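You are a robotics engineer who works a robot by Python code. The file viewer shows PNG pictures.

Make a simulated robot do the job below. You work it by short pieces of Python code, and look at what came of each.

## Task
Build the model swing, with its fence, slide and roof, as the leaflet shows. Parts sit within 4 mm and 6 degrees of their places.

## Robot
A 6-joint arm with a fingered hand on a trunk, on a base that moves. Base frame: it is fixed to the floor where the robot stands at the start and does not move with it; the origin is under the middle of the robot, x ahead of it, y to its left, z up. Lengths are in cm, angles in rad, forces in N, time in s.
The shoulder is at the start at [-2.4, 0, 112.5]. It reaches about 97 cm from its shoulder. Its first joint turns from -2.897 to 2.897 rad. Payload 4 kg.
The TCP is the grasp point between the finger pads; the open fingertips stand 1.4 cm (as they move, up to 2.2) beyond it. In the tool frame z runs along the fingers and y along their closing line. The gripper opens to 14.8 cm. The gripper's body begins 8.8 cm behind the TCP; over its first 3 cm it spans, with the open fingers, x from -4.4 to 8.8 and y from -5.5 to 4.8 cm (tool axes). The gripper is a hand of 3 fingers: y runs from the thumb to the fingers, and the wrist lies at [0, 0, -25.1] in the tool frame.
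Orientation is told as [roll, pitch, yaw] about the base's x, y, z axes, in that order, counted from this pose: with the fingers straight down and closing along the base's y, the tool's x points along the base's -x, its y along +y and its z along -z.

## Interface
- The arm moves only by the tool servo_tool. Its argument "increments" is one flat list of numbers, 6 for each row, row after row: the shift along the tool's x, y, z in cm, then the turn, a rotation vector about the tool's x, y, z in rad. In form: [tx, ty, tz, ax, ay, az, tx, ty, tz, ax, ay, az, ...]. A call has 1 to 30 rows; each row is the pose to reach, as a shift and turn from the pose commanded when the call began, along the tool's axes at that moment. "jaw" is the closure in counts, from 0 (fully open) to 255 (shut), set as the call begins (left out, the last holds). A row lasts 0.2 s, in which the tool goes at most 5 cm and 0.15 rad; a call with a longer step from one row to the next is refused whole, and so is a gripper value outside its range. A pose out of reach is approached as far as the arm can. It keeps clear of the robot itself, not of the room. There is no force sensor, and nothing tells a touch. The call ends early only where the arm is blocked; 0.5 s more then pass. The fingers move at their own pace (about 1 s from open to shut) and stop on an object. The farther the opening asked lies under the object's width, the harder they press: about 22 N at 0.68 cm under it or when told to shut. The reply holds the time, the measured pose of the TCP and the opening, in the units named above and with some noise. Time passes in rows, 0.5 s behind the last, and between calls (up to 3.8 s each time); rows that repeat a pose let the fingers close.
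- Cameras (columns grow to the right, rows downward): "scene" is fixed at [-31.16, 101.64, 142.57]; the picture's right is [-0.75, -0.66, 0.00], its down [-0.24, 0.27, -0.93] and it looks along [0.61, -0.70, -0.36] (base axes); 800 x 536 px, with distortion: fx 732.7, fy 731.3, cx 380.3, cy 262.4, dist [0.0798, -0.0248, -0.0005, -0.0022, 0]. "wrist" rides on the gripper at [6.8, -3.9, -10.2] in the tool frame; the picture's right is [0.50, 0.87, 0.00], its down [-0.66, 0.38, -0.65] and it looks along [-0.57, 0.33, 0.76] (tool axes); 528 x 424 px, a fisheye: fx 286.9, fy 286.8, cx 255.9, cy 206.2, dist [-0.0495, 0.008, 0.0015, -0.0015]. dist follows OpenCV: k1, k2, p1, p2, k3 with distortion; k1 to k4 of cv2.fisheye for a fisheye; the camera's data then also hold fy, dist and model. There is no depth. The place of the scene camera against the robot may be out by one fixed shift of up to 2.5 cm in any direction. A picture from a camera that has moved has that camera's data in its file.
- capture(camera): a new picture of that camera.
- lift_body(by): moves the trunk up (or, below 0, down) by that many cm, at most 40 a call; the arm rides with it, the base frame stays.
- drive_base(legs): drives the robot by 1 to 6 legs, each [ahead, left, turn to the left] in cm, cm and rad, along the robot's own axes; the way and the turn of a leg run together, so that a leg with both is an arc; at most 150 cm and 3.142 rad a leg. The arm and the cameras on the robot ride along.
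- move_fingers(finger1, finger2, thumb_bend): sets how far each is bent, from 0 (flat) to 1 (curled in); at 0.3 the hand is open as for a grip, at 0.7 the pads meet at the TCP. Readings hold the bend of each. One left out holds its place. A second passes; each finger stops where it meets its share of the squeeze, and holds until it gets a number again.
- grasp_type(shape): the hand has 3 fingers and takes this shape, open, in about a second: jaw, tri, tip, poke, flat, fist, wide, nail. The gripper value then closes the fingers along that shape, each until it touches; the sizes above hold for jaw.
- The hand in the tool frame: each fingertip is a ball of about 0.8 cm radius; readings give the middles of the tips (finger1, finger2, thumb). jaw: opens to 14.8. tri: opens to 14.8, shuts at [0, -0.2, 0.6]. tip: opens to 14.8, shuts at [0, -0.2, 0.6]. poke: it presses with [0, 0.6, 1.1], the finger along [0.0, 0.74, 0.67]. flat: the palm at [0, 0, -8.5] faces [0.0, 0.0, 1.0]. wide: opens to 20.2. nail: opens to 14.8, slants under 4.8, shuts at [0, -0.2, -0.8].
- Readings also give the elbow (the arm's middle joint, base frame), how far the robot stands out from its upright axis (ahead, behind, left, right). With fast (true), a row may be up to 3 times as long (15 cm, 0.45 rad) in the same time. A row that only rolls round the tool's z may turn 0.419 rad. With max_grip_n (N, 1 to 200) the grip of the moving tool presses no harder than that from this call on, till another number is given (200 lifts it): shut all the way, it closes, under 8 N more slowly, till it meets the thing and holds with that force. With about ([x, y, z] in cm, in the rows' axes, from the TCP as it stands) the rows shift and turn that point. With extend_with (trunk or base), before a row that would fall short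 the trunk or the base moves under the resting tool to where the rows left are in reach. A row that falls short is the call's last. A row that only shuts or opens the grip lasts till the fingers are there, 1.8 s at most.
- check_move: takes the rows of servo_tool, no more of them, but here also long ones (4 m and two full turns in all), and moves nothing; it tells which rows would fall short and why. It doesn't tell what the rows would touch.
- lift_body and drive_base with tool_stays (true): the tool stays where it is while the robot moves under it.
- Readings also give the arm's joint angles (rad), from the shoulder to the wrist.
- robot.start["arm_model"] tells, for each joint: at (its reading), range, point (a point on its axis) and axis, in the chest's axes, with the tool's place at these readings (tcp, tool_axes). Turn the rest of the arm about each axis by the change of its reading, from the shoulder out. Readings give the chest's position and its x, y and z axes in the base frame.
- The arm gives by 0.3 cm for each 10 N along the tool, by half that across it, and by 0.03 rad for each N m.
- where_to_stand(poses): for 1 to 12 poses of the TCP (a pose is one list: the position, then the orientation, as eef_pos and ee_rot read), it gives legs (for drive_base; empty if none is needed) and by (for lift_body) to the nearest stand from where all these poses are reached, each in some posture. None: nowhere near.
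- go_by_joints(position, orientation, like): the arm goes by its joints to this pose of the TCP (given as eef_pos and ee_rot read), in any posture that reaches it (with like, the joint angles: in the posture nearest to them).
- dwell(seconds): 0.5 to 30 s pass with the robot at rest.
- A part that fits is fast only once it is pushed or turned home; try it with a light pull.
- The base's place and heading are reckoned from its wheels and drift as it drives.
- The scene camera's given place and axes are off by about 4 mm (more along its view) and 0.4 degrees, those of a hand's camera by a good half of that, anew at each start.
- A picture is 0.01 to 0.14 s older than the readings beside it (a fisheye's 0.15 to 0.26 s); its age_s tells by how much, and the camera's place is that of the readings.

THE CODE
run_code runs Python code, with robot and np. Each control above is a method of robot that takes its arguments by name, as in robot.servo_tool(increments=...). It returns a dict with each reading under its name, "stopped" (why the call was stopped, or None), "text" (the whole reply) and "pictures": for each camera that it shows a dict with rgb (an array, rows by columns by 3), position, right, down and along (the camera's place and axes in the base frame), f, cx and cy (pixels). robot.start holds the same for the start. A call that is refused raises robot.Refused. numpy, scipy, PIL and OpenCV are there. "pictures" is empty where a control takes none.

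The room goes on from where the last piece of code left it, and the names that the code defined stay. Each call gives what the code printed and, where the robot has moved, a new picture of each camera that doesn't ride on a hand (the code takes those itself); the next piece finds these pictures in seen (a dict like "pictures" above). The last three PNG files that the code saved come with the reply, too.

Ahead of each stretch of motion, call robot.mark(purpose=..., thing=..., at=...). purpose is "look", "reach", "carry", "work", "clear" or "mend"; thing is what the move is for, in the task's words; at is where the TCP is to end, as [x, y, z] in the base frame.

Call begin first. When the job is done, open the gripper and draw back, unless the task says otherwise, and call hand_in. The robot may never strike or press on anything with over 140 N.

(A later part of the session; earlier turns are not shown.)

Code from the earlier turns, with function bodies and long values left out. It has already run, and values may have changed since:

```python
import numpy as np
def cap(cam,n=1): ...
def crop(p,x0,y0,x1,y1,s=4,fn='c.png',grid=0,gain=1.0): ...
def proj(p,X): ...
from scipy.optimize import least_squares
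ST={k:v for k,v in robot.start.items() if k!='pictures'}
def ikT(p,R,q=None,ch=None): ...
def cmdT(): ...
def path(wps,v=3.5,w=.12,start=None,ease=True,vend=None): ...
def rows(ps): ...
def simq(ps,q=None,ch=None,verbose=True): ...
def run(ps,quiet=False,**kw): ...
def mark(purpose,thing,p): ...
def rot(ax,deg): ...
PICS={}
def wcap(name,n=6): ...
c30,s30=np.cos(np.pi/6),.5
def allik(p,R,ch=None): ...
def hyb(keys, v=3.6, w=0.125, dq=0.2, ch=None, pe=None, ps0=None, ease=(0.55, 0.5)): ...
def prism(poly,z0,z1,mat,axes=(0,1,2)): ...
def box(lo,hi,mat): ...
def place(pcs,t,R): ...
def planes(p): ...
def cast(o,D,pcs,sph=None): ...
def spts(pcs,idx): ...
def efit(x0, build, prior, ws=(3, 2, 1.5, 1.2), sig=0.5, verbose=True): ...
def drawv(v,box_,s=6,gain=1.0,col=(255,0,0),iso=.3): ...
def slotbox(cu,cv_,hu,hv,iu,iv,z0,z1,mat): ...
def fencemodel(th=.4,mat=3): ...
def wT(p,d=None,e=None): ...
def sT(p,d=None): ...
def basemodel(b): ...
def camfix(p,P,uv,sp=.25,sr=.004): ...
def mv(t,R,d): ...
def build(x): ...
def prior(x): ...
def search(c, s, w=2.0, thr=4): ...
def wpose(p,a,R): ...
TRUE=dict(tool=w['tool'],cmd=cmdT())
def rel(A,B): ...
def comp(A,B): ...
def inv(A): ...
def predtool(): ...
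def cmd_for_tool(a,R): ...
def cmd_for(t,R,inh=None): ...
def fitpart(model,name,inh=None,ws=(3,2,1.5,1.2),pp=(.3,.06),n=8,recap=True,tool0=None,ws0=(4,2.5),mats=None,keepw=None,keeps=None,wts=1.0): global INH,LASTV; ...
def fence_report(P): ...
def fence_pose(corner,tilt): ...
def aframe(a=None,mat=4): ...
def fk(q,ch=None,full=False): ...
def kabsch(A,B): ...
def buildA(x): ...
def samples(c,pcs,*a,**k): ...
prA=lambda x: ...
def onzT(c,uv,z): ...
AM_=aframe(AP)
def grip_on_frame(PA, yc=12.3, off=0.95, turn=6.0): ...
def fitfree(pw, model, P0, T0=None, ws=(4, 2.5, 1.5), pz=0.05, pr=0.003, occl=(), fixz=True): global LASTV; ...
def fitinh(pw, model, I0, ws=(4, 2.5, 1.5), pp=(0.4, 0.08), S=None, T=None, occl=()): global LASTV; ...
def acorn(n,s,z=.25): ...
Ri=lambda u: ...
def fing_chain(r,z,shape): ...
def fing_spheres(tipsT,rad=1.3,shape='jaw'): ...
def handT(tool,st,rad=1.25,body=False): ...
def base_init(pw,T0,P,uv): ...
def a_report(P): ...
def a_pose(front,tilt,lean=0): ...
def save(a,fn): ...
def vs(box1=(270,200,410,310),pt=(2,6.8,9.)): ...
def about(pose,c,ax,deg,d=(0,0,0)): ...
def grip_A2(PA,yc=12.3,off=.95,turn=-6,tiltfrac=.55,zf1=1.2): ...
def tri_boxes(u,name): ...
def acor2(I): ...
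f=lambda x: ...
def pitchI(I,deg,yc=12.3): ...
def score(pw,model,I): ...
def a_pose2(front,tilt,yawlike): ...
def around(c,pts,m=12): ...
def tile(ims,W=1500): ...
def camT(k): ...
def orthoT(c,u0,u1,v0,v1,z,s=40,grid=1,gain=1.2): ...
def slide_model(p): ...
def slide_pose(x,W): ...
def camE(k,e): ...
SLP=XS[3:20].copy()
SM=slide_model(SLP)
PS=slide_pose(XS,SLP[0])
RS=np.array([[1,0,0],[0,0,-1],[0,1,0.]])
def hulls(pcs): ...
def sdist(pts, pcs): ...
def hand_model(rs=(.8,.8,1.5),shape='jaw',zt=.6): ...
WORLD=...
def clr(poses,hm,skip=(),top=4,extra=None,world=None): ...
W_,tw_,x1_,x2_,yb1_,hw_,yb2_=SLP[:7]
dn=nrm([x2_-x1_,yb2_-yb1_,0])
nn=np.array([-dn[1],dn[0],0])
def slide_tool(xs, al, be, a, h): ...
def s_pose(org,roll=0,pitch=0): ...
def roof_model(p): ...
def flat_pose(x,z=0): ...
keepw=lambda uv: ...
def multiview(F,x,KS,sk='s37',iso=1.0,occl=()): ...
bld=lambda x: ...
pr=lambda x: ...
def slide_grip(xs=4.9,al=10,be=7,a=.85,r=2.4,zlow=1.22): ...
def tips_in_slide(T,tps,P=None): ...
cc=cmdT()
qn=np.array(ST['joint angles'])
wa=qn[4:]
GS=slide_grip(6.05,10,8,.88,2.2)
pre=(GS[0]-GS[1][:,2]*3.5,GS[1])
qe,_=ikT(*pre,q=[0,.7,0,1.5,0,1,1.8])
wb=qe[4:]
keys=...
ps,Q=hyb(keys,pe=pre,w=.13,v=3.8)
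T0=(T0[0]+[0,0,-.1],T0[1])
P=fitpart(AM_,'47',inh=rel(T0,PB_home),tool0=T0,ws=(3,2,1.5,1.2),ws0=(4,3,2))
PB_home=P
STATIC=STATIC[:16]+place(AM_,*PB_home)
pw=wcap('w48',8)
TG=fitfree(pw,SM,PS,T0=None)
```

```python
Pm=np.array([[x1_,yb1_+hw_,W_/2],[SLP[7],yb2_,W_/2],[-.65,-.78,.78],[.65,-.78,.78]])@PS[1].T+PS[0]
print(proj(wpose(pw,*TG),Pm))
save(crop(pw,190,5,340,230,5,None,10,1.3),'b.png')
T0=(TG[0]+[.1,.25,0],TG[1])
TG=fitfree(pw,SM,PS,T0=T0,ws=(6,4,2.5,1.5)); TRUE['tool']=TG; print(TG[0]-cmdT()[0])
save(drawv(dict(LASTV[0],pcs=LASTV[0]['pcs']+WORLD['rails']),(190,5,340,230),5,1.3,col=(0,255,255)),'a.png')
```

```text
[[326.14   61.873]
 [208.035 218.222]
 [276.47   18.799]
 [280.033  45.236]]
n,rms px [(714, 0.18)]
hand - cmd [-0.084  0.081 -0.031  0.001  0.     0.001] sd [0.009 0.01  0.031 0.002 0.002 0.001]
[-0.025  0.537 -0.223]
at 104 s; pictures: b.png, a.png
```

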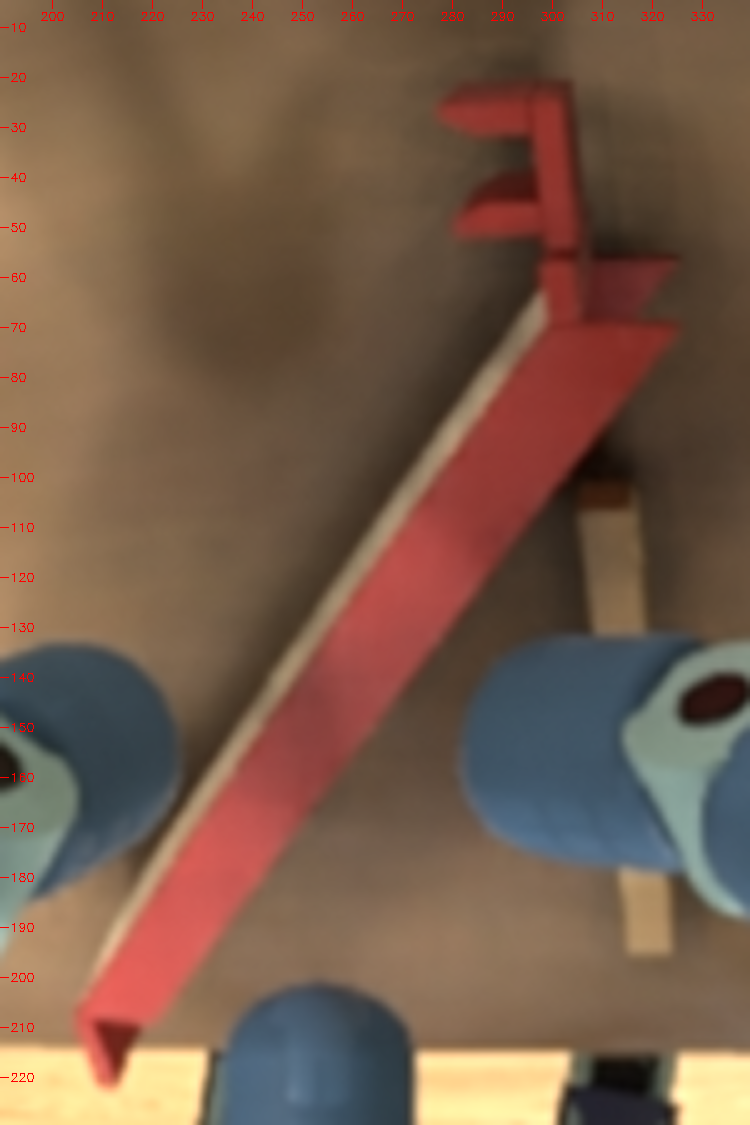

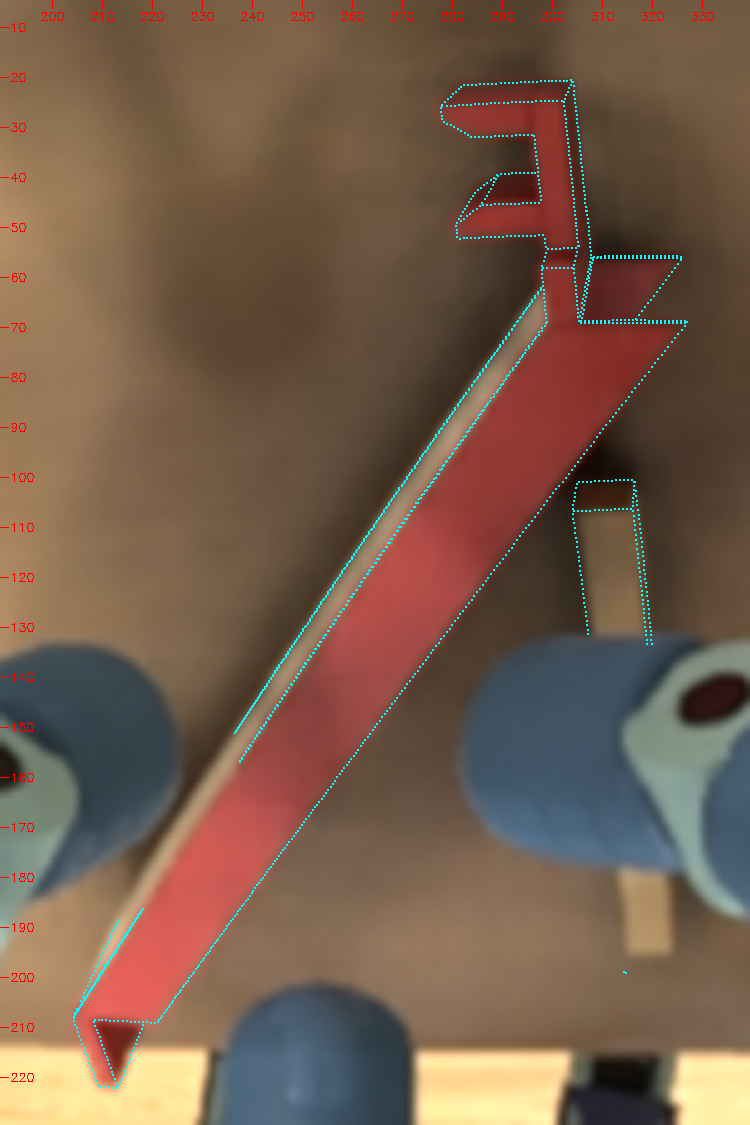

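```python
run(path([cmd_for_tool(*GS)],v=1.3),jaw=207)
pw=wcap('w49',8)
TG=fitfree(pw,SM,PS,T0=predtool(),ws=(6,4,2.5,1.5)); TRUE['tool']=TG; TRUE['cmd']=cmdT(); print(TG[0]-GS[0])
tips_in_slide(TG,ST['fingertips'])
save(drawv(dict(LASTV[0],pcs=LASTV[0]['pcs']+WORLD['rails']),(170,5,380,280),4,1.3,col=(0,255,255)),'a.png')
```

```text
t 105.3 T [53.241 -7.862  2.52 ] err [-0.177 -0.022  0.013] [0.005 0.003 0.003] w 2.72 q [0.141, 0.642, 0.0, 1.669, 0.286, 0.831, 1.744] 
 tips [[1.86, 0.88, 0.52], [-1.96, 1.12, 0.58], [-0.02, -2.23, 0.62]] bend [0.63, 0.63, 0.63] base [0.26, -0.08, -0.002] chest [-5.42, 0.03, 112.9]
n,rms px [(417, 0.87)]
hand - cmd [-0.157 -0.199  0.063  0.012  0.006  0.008] sd [0.009 0.01  0.031 0.003 0.003 0.001]
[-0.157 -0.199  0.063]
x 5.85 a 1.75 h 1.40
x 9.02 a 2.02 h 1.95
x 5.44 a -1.32 h 2.08
at 105 s; pictures: scene, a.png
```

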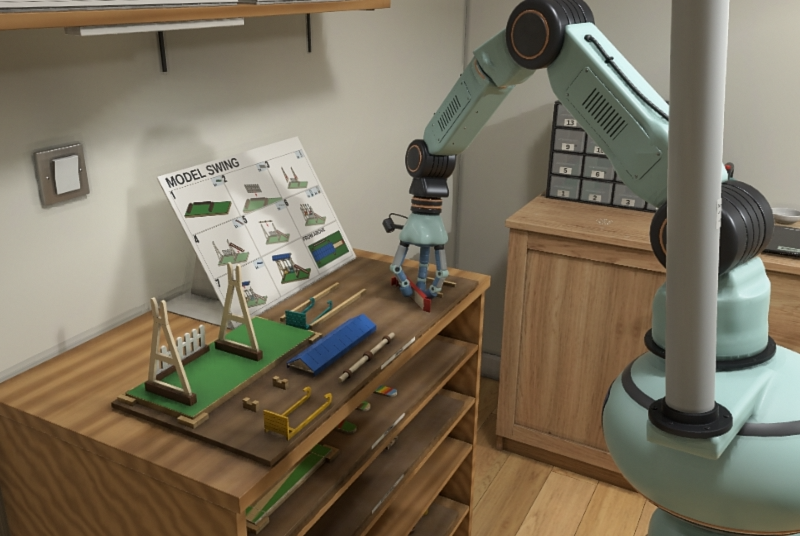

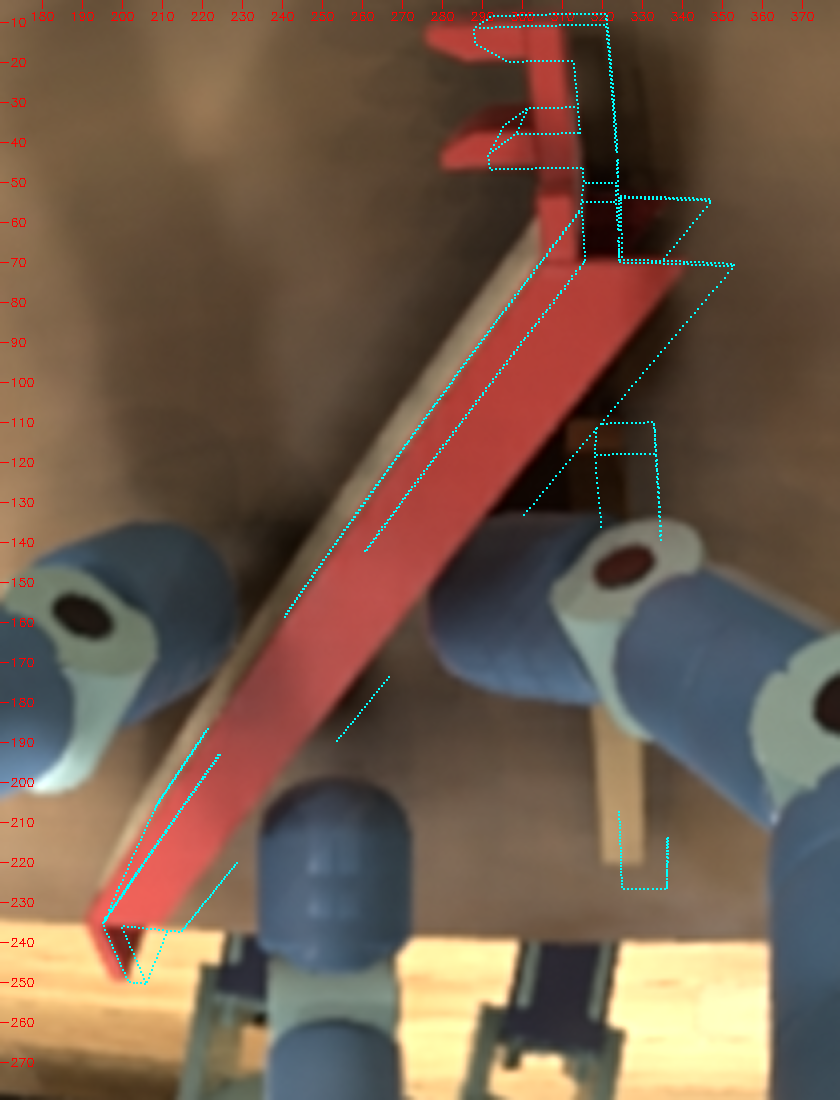

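```python
def init_inh(pw,I0,Pm,uv,pp=(.5,.05)):
    cT=wpose(pw,np.zeros(3),np.eye(3)); Pm=np.array(Pm,float)
    f=lambda x:np.r_[(proj(cT,Pm@mv(*I0,x)[1].T+mv(*I0,x)[0])-uv).ravel(),x[:3]/pp[0],x[3:]/pp[1]]
    o=least_squares(f,np.zeros(6)); print('init',o.x.round(3),o.fun[:-6].round(1)); return mv(*I0,o.x)
I0=init_inh(pw,rel(GS,PS),[[x1_,yb1_+hw_,W_/2],[SLP[7],yb2_+.15,0],[-.58,-.786,.78],[.58,-.786,.78],[x1_,0.27,W_/2]],np.array([[340,70],[199.5,247],[276.5,15],[280,44.5],[313,69]]))
IS=fitinh(pw,SM,I0); tips_in_slide((np.zeros(3),np.eye(3)),ST['fingertips'],IS)
print(comp(PS,inv(IS))[0]-GS[0])
save(drawv(LASTV[0],(170,5,380,280),4,1.3,col=(0,255,255)),'a.png')
```

```text
init [-0.025 -0.199  0.3   -0.029 -0.084  0.024] [ 1.  -0.6 -0.1 -0.3 -0.2 -0.4 -0.1  1.1 -0.6  0.1]
n,rms px [(727, 0.52)]
shift [ 0.068 -0.03  -0.116] turn [ 1.3   2.13 -0.43] sd [0.005 0.009 0.036 0.002 0.004 0.001]
x 5.84 a 2.06 h 1.22
x 9.02 a 2.33 h 1.61
x 5.45 a -1.01 h 1.80
[ 0.207 -0.243 -0.195]
at 105 s; pictures: a.png
```

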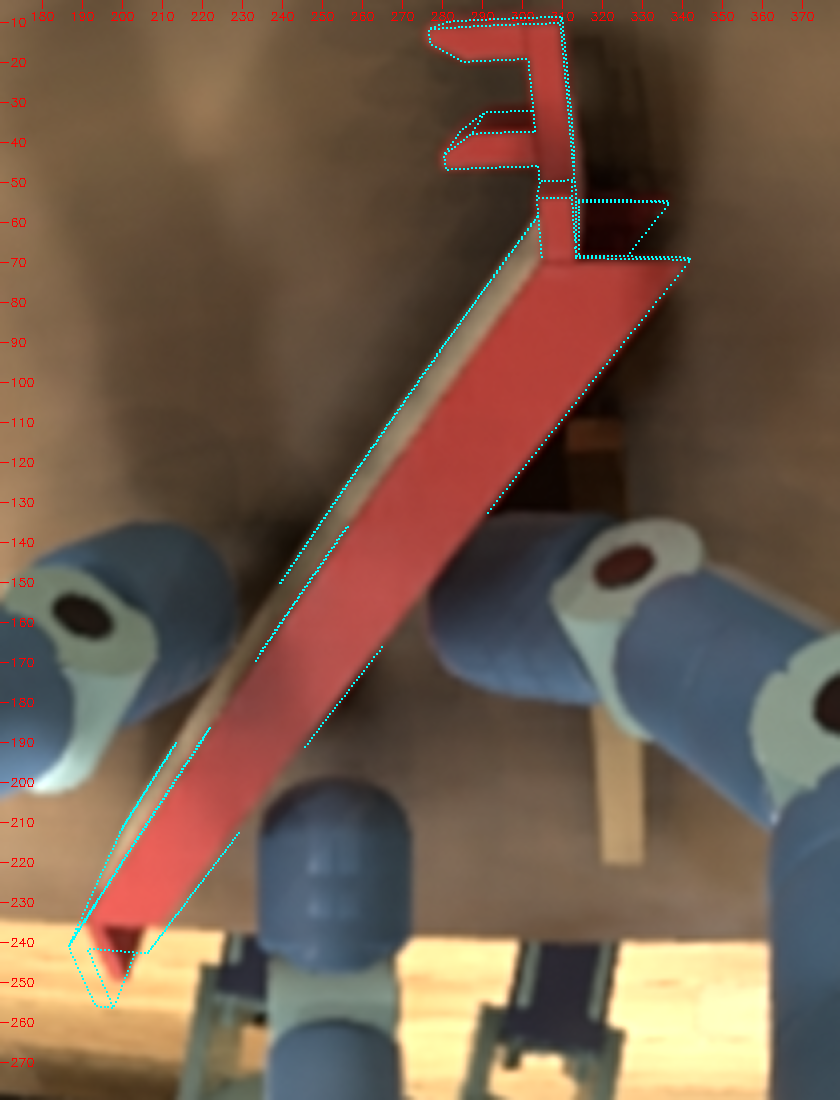

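```python
run([cmdT()],jaw=255,max_grip_n=10)
pw=wcap('w50',8); PICS['s50']=cap('scene',8)
save(crop(pw,150,0,380,290,4,None,10,1.3),'a.png')
```

```text
t 106.6 T [53.382 -7.871  2.41 ] err [-0.036 -0.031 -0.097] [0.005 0.003 0.003] w 0.3 q [0.141, 0.644, 0.0, 1.669, 0.288, 0.831, 1.742] 
 tips [[0.74, 0.35, 0.67], [-0.64, 0.5, 0.73], [0.03, -1.31, 0.62]] bend [0.7, 0.69, 0.68] base [0.26, -0.08, -0.002] chest [-5.42, 0.03, 112.9]
at 107 s; pictures: scene, a.png
```

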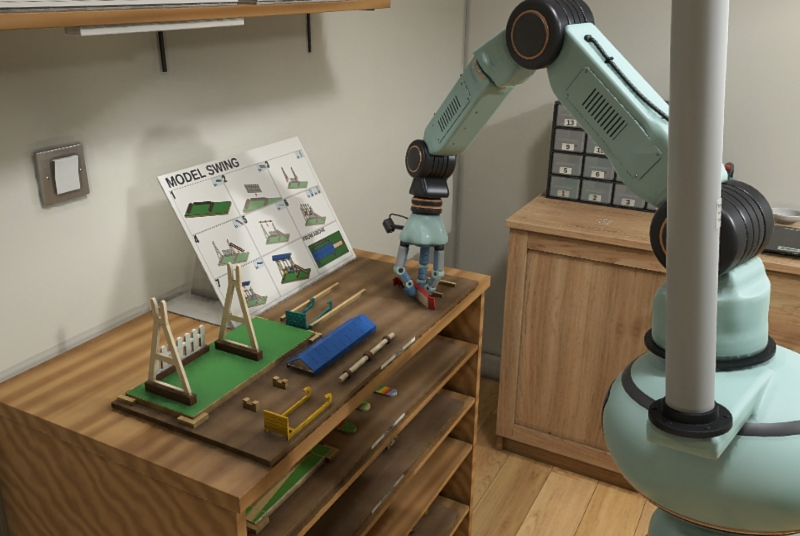

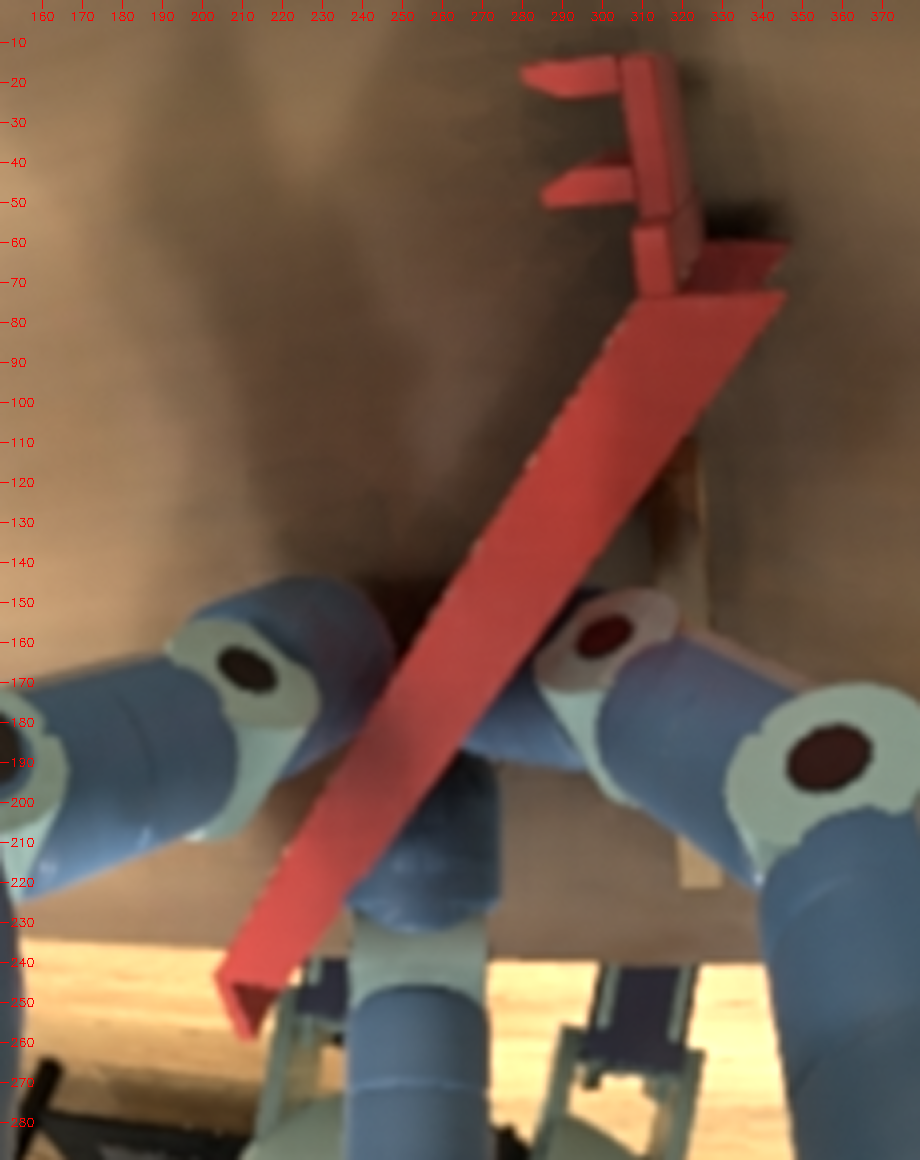

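```python
I0=init_inh(pw,IS,[[x1_,yb1_+hw_,W_/2],[x1_,yb1_+hw_,-W_/2],[-.58,-.786,.78],[.58,-.786,.78],[x2_,yb2_,W_/2],[SLP[7],yb2_,W_/2]],np.array([[346,72.5],[347,60.5],[280,18],[285,49],[202.5,243],[208.5,259]]),pp=(.6,.2))
def fit_in(pw,model,I0,rad=1.1,ws=(3,2,1.5),S=None,T=None,occl=(),sph=True):
    c=wpose(pw,np.zeros(3),np.eye(3)); sp=handT((np.zeros(3),np.eye(3)),pw['st'],rad) if sph else None
    def bld(x):
        F=place(model,*mv(*I0,x)); V=[dict(cam=c,pcs=F,sph=sp,iso=1.3,keep=keepw)]
        if S is not None: V.append(dict(cam=sT(S),pcs=place(F,*T),sph=handT(T,pw['st'],1.3,True),iso=1.1,ws=.7,wt=.5,occl=occl))
        return V
    x,sd=efit(np.zeros(6),bld,lambda x:np.r_[x[:3]/.4,x[3:]/.08],ws=ws)
    global LASTV; LASTV=bld(x); print('shift',x[:3].round(3),'turn',np.degrees(x[3:]).round(2),'sd',sd.round(3)); return mv(*I0,x)
IS=fit_in(pw,SM,I0); tips_in_slide((np.zeros(3),np.eye(3)),ST['fingertips'],IS)
def tilts(I):
    b=-I[1].T@[0,0,1]; return np.degrees(np.arctan2(-b@dn,b[2])).round(1),np.degrees(np.arctan2(b@nn,b[2])).round(1)
print(tilts(IS))
save(drawv(LASTV[0],(170,5,380,280),4,1.3,col=(0,255,255)),'a.png')
for roll in (0,5,10):
    Tl=comp(s_pose([17.2,6.78,8.02],roll),inv(IS)); print(roll,Tl[1][:,2].round(2),clr(Tl,hand_model((.8,.8,1.4)),skip=('slide',),top=3),clr(Tl,hand_model((2.5,2.5,2.5)),skip=('slide',),top=2))
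```

```text
init [-0.027  0.263 -0.021 -0.14   0.032 -0.049] [-0.4 -0.2  0.5 -0.9 -0.   0.5  0.3  0.5 -0.5  0.4  0.1 -0.3]
n,rms px [(372, 0.3)]
shift [ 0.025 -0.011 -0.108] turn [ 0.35  0.22 -0.16] sd [0.005 0.011 0.032 0.006 0.003 0.001]
x 6.11 a 0.86 h 1.24
x 7.26 a 0.94 h 1.38
x 5.58 a -0.74 h 1.85
(np.float64(9.3), np.float64(16.1))
0 [-0.04  0.95 -0.31] [(0.69, 'base', 'th.0', 0), (1.32, 'roof', 'th.b', 0), (1.86, 'mat', 'th.0', 0)] [(0.23, 'base', 'th.0', 0), (1.2, 'teal', 'f2.0', 0)]
5 [-0.04  0.92 -0.39] [(1.2, 'base', 'th.0', 0), (2.29, 'roof', 'th.0', 0), (2.37, 'mat', 'th.0', 0)] [(0.78, 'base', 'th.0', 0), (1.51, 'teal', 'f2.1', 0)]
10 [-0.04  0.88 -0.47] [(1.62, 'base', 'th.1', 0), (2.51, 'roof', 'th.0', 0), (2.66, 'teal', 'f2.0', 0)] [(1.14, 'base', 'th.1', 0), (1.79, 'teal', 'f2.1', 0)]
at 107 s; pictures: a.png
```

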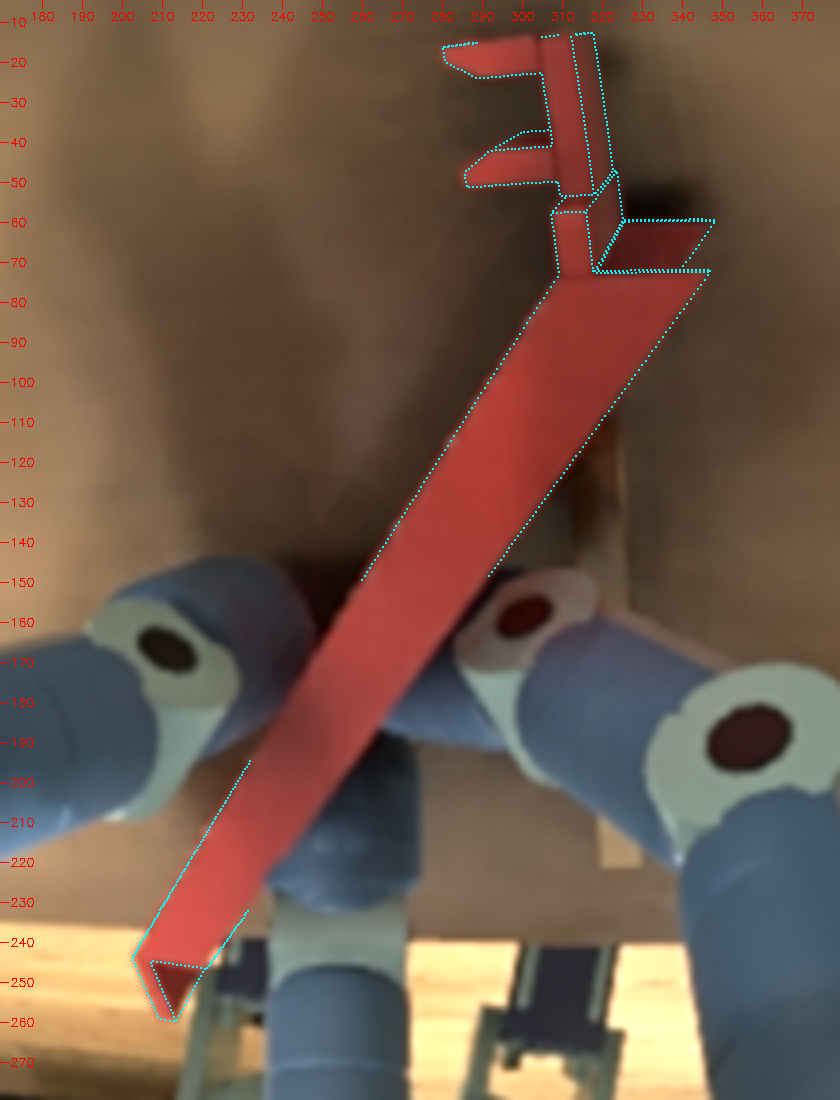

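```python
INH=IS
OFFS=np.array([.15,.3,-.2])
TP=comp(s_pose([19.4,6.75,9.35],5),inv(INH)); TPc=(TP[0]-OFFS,TP[1]); print(TPc)
for q in allik(*TPc): print(q.round(2))
def part_pts(model,I,r=.1,step=1.5):
    pts=[]
    for p in model:
        for i,j in p['E']:
            a,b=p['V'][i],p['V'][j]; n=int(np.linalg.norm(b-a)/step)+1
            pts+=[a+(b-a)*u for u in np.linspace(0,1,n+1)]
    pts=np.unique(np.round(np.array(pts),1),axis=0)
    return np.c_[pts@I[1].T+I[0],np.full(len(pts),r)]
print(len(part_pts(SM,INH)))
```

```text
(array([25.73 ,  5.344,  6.597]), array([[-0.762,  0.646, -0.043],
       [ 0.225,  0.326,  0.918],
       [ 0.607,  0.69 , -0.394]]))
[-0.52  0.72  0.    2.06 -2.8   0.95 -2.58]
[-0.52  0.72  0.    2.06  0.34 -0.95  0.56]
149
at 107 s; pictures: none, as the robot has not moved
```

```python
TP_=[[30.5,3,0],[30.5,9,0],[42.5,3,0],[42.5,9,0],[30.5,3,4.2],[30.5,9,4.2]]
ims=[]
for k,s in [('w2',5),('w1',5),('w21',5),('w22',5),('w25',5),('w48',5),('w0',8)]:
    c=camT(k); b=around(c,TP_,6); print(k,b,c['position'].round(1))
    if b[2]>b[0]+5 and b[3]>b[1]+5: ims.append(crop(c,*b,s,None,20,1.4))
save(tile(ims),'a.png')
YP_=[[2,-14,0],[2,-9,0],[14,-14,0],[14,-9,0],[2,-14,4.2],[2,-9,4.2]]
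ims=[]
for k,s in [('w0',8),('w1',5),('w42',5),('w47',5),('w36',5),('w16',5),('w41',7)]:
    c=camT(k); b=around(c,YP_,6); print(k,b,c['position'].round(1))
    if b[2]>b[0]+5 and b[3]>b[1]+5: ims.append(crop(c,*b,s,None,20,1.4))
save(tile(ims),'b.png')
```

```text
w2 (377, 0, 528, 136) [51.9  0.7 18.4]
w1 (35, 78, 146, 197) [ 25.7 -10.8  24. ]
w21 (322, 180, 466, 269) [ 40.1 -17.   18.4]
w22 (359, 194, 518, 297) [ 40.5 -16.5  13.5]
w25 (369, 217, 528, 322) [ 40.6 -16.5  10.6]
w48 (0, 0, 80, 113) [57.9  1.1 14.7]
w0 (117, 165, 186, 227) [ 26.9 -32.6  43.7]
w0 (276, 128, 364, 195) [ 26.9 -32.6  43.7]
w1 (353, 44, 486, 179) [ 25.7 -10.8  24. ]
w42 (156, 147, 220, 264) [24.2  9.3 28.2]
w47 (142, 135, 208, 258) [23.7 10.5 24.4]
w36 (137, 305, 227, 424) [10.5  9.2 22.5]
w16 (0, 0, 72, 103) [15.8  8.6 20.8]
w41 (475, 258, 515, 324) [61.6  3.6 19.7]
at 107 s; pictures: b.png
```

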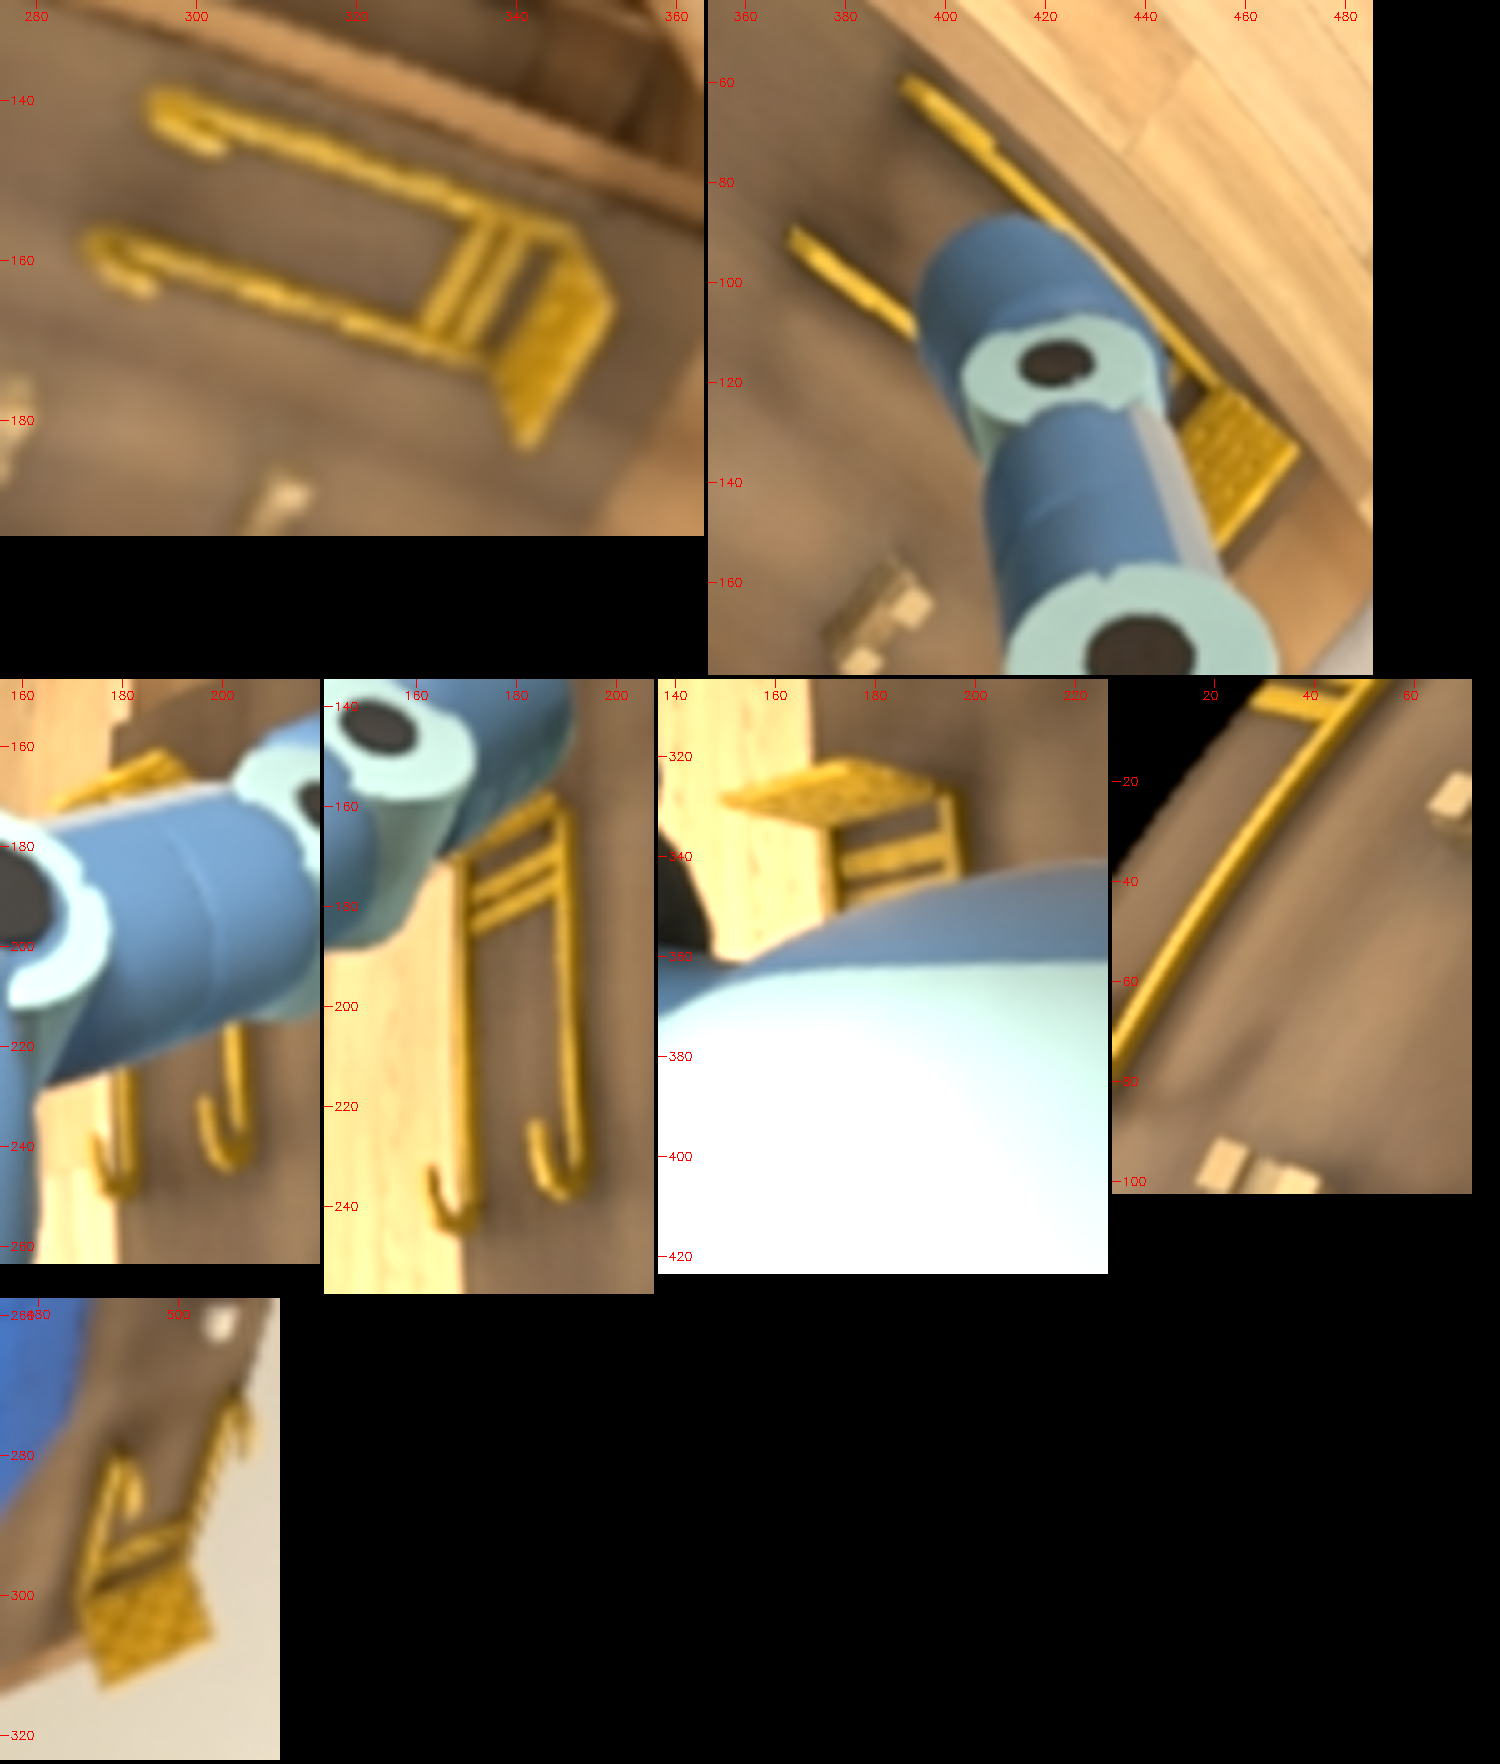

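```python
ims=[]
for k,s in [('w2',5),('w1',5),('w21',5),('w22',4),('w48',4)]:
    c=camT(k); b=around(c,TP_,6); ims.append(crop(c,*b,s,None,20,1.4))
save(tile(ims),'a.png')
save(tile([orthoT(camT(k),29.5,43.5,1.5,10.5,.2,52) for k in ['w2','w1','w21','w22']]+[orthoT(camT(k),1,15,-15,-7,.2,52) for k in ['w0','w47']]),'b.png')
```

```text
at 107 s; pictures: a.png, b.png
```

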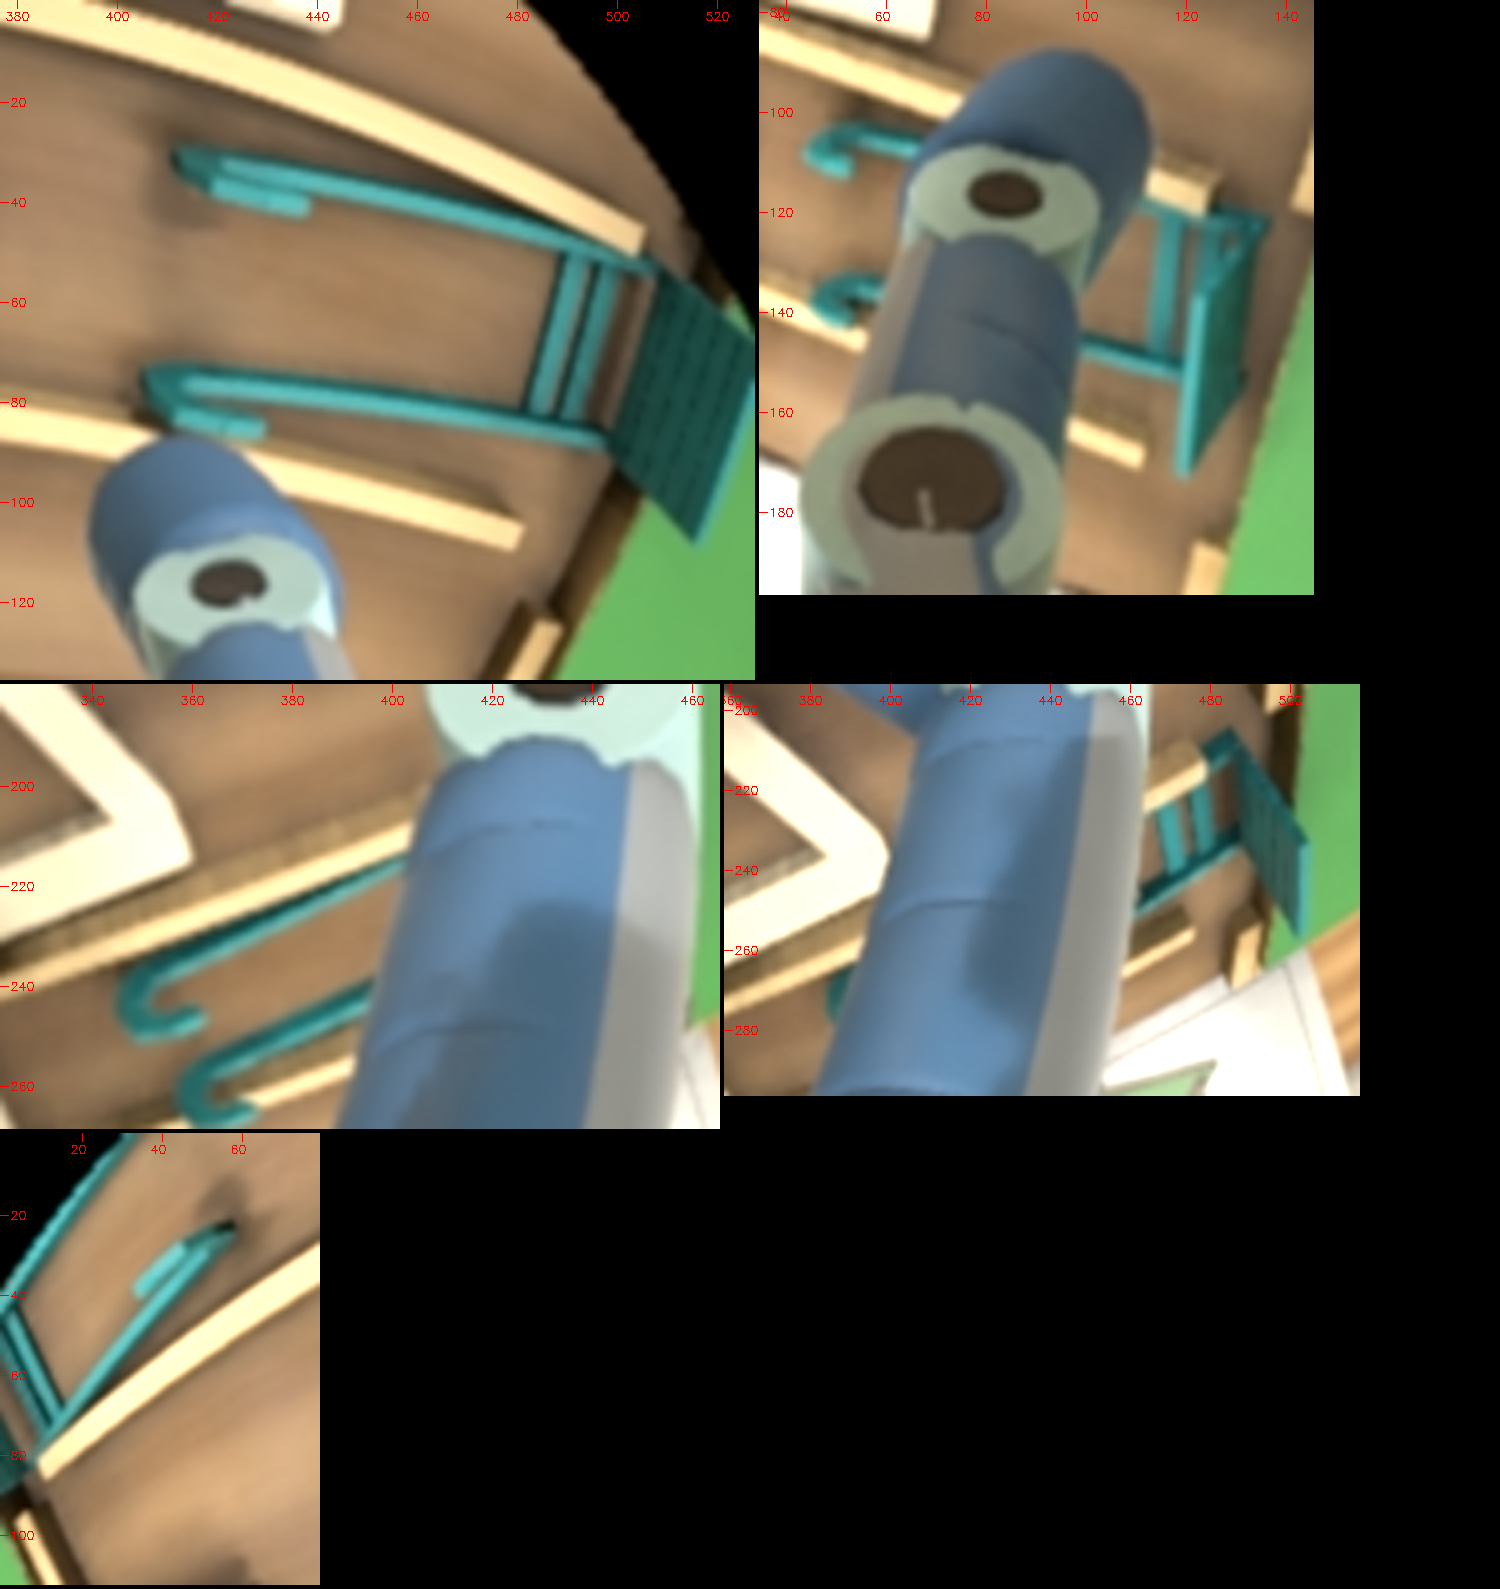

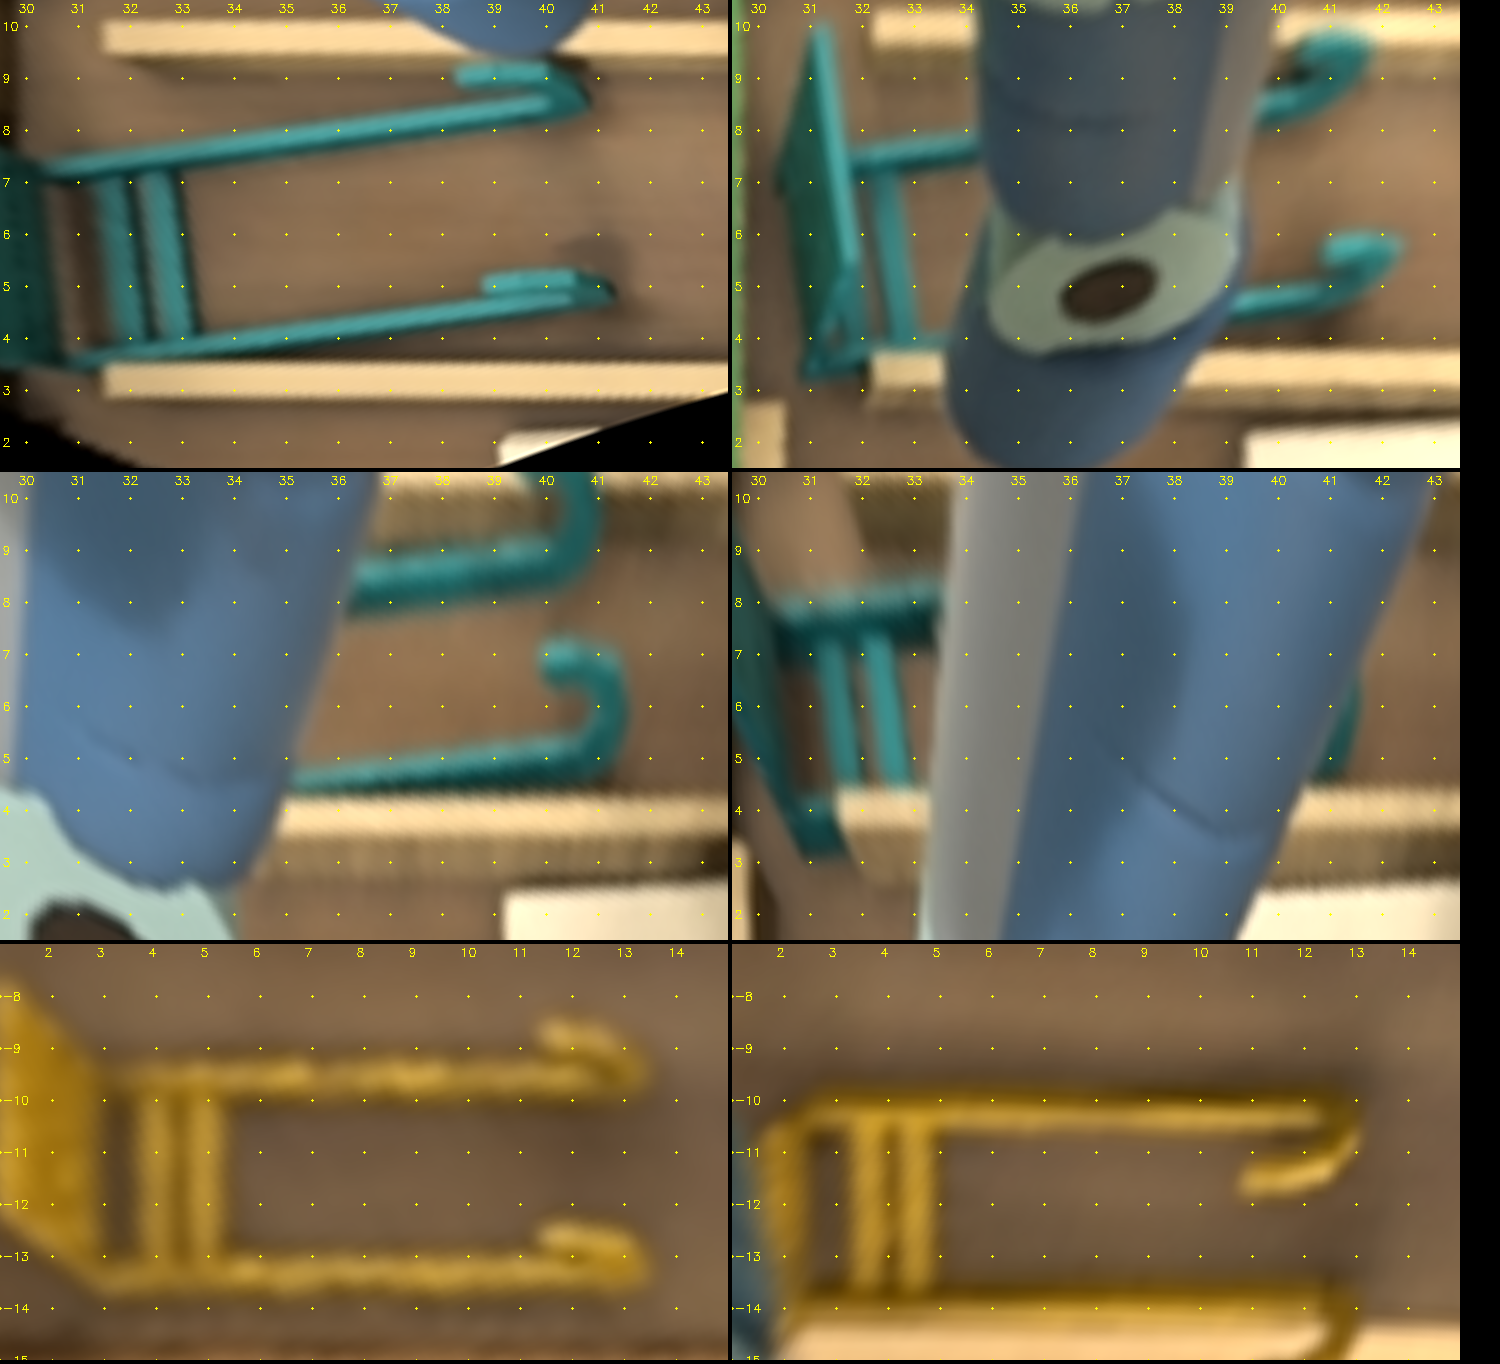

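```python
def swing_boxes():
    # x along the rods from the seat, y across, z up as it lies
    M=[box([-.15,-2.1,0],[.15,2.1,3.5],0),box([.9,-1.9,0],[2.4,1.9,.4],0)]
    for s in (-1,1): M+=[box([0,s*1.87-.23,0],[10.6,s*1.87+.23,.46],0),box([9.0,s*1.87-.23,0],[10.6,s*1.87+.23,1.8],0)]
    return M
WORLD['teal']=place(swing_boxes(),np.array([30.68,5.4,0]),rot([0,0,1],7.3))
WORLD['yellow']=place(swing_boxes(),np.array([2.85,-11.6,0]),rot([0,0,1],0))
def s_pose(org,roll=0,up=0): return np.array(org,float),rot([0,1,0],-up)@rot([1,0,0],-roll)@RS
print(s_pose([0,0,0],0,12)[1]@[11.8,-6.9,0])
TP=comp(s_pose([18.9,6.75,9.4],4,12),inv(INH)); TPc=(TP[0]-OFFS,TP[1]); qe,_=ikT(*TPc,q=[-.52,.72,0,2.06,.34,-.95,.56]); print(qe,TPc[0])
cc=cmdT(); qn=np.array(ST['joint angles']); wa=qn[4:]; wb=qe[4:]
up=(cc[0]+[-.5,.3,4],cc[1]); p1=path([up],v=1.6,ease=False)
keys=[(up[0],wa),(np.array([49,-6,11.5]),wa*.85+wb*.15),(np.array([38,-1,14]),wa*.45+wb*.55),(np.array([29,4,11.5]),wa*.08+wb*.92),(TPc[0],wb)]
ps,Q=hyb(keys,pe=TPc,ps0=up,w=.13,v=3.4); print(len(ps)); simq(p1+ps); PPs=part_pts(SM,INH)
print(clr([(p+OFFS,R) for p,R in ps],hand_model((.8,.8,1.4)),skip=('slide',),extra=PPs,top=6)); print(Q.round(2))
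print(robot.check_move(increments=rows(p1+ps))['text'])
```

```text
[12.977  0.    -4.296]
[-0.568  0.705  0.     2.043  0.495 -0.959  0.283] [25.706  5.396  8.04 ]
19
n 22 maxerr 0.00 maxstep [0.044 0.097 0.    0.078 0.021 0.111 0.093] end [-0.568  0.705  0.     2.043  0.495 -0.959  0.283] min|j6| 0.03
[(0.63, 'frB', 'part', 18), (1.14, 'teal', 'part', 18), (3.35, 'base', 'th.0', 18), (4.12, 'roof', 'th.0', 18), (4.42, 'rails', 'part', 18), (4.52, 'mat', 'th.0', 18)]
[[ 0.12  0.5   0.    1.75  0.29  0.79  1.7 ]
 [ 0.09  0.43  0.    1.82  0.3   0.7   1.64]
 [ 0.06  0.37  0.    1.88  0.31  0.61  1.56]
 [ 0.02  0.33  0.    1.93  0.32  0.52  1.49]
 [-0.02  0.3   0.    1.98  0.34  0.42  1.41]
 [-0.06  0.28  0.    2.02  0.35  0.33  1.33]
 [-0.1   0.27  0.    2.06  0.36  0.23  1.25]
 [-0.15  0.26  0.    2.09  0.37  0.13  1.17]
 [-0.19  0.26  0.    2.12  0.38  0.03  1.09]
 [-0.24  0.27  0.    2.14  0.39 -0.08  1.  ]
 [-0.28  0.28  0.    2.16  0.41 -0.18  0.92]
 [-0.32  0.31  0.    2.17  0.42 -0.29  0.83]
 [-0.36  0.34  0.    2.18  0.43 -0.4   0.74]
 [-0.4   0.38  0.    2.18  0.44 -0.51  0.65]
 [-0.44  0.43  0.    2.17  0.46 -0.61  0.56]
 [-0.48  0.49  0.    2.15  0.47 -0.72  0.48]
 [-0.52  0.56  0.    2.12  0.48 -0.83  0.39]
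 [-0.55  0.66  0.    2.07  0.49 -0.93  0.31]
 [-0.57  0.71  0.    2.04  0.5  -0.96  0.28]]
every row is in reach
fingertips at the last pose, as now bent (base frame): [[57.3, 28.0, 94.1], [57.3, 26.7, 93.6], [56.5, 28.1, 92.5]]
at 107 s; pictures: scene
```

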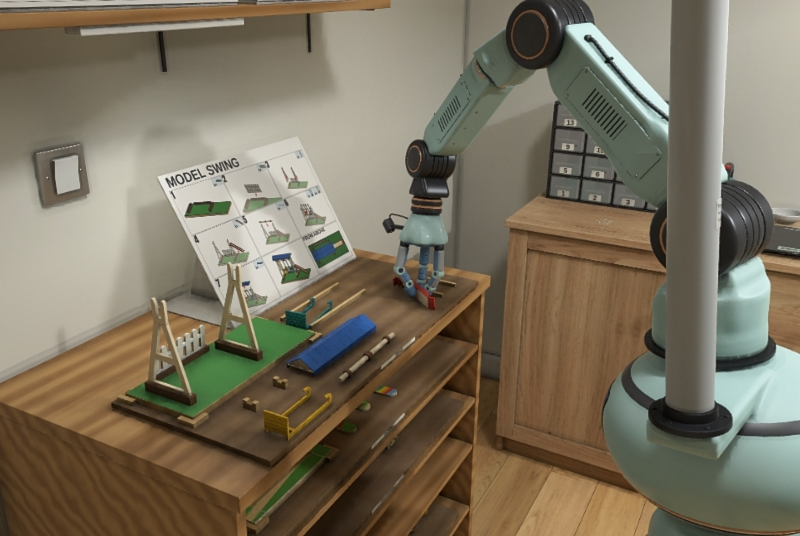

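```python
mark('carry','slide',comp(s_pose([17.2,6.78,8.05],4),inv(INH))[0]-OFFS)
run(p1)
pw=wcap('w51',8)
IS=fit_in(pw,SM,INH,ws=(5,3,2,1.5)); tips_in_slide((np.zeros(3),np.eye(3)),ST['fingertips'],IS); print(tilts(IS))
save(drawv(LASTV[0],(170,5,380,280),4,1.3,col=(0,255,255)),'a.png')
```

```text
t 107.7 T [52.891 -7.679  6.45 ] err [-0.027 -0.139 -0.057] [0.005 0.003 0.003] w 0.4 q [0.133, 0.574, 0.0, 1.658, 0.269, 0.906, 1.78] 
 tips [[0.67, 0.22, 0.49], [-0.62, 0.32, 0.47], [-0.04, -1.07, 0.5]] bend [0.71, 0.71, 0.68] base [0.26, -0.08, -0.002] chest [-5.42, 0.03, 112.9]
n,rms px [(190, 0.76)]
shift [-0.092  0.059 -0.284] turn [-0.82  0.22  1.69] sd [0.017 0.058 0.175 0.009 0.012 0.004]
x 6.04 a 0.82 h 1.13
x 7.11 a 0.92 h 1.33
x 5.79 a -0.42 h 1.60
(np.float64(9.5), np.float64(17.0))
at 108 s; pictures: scene, a.png
```

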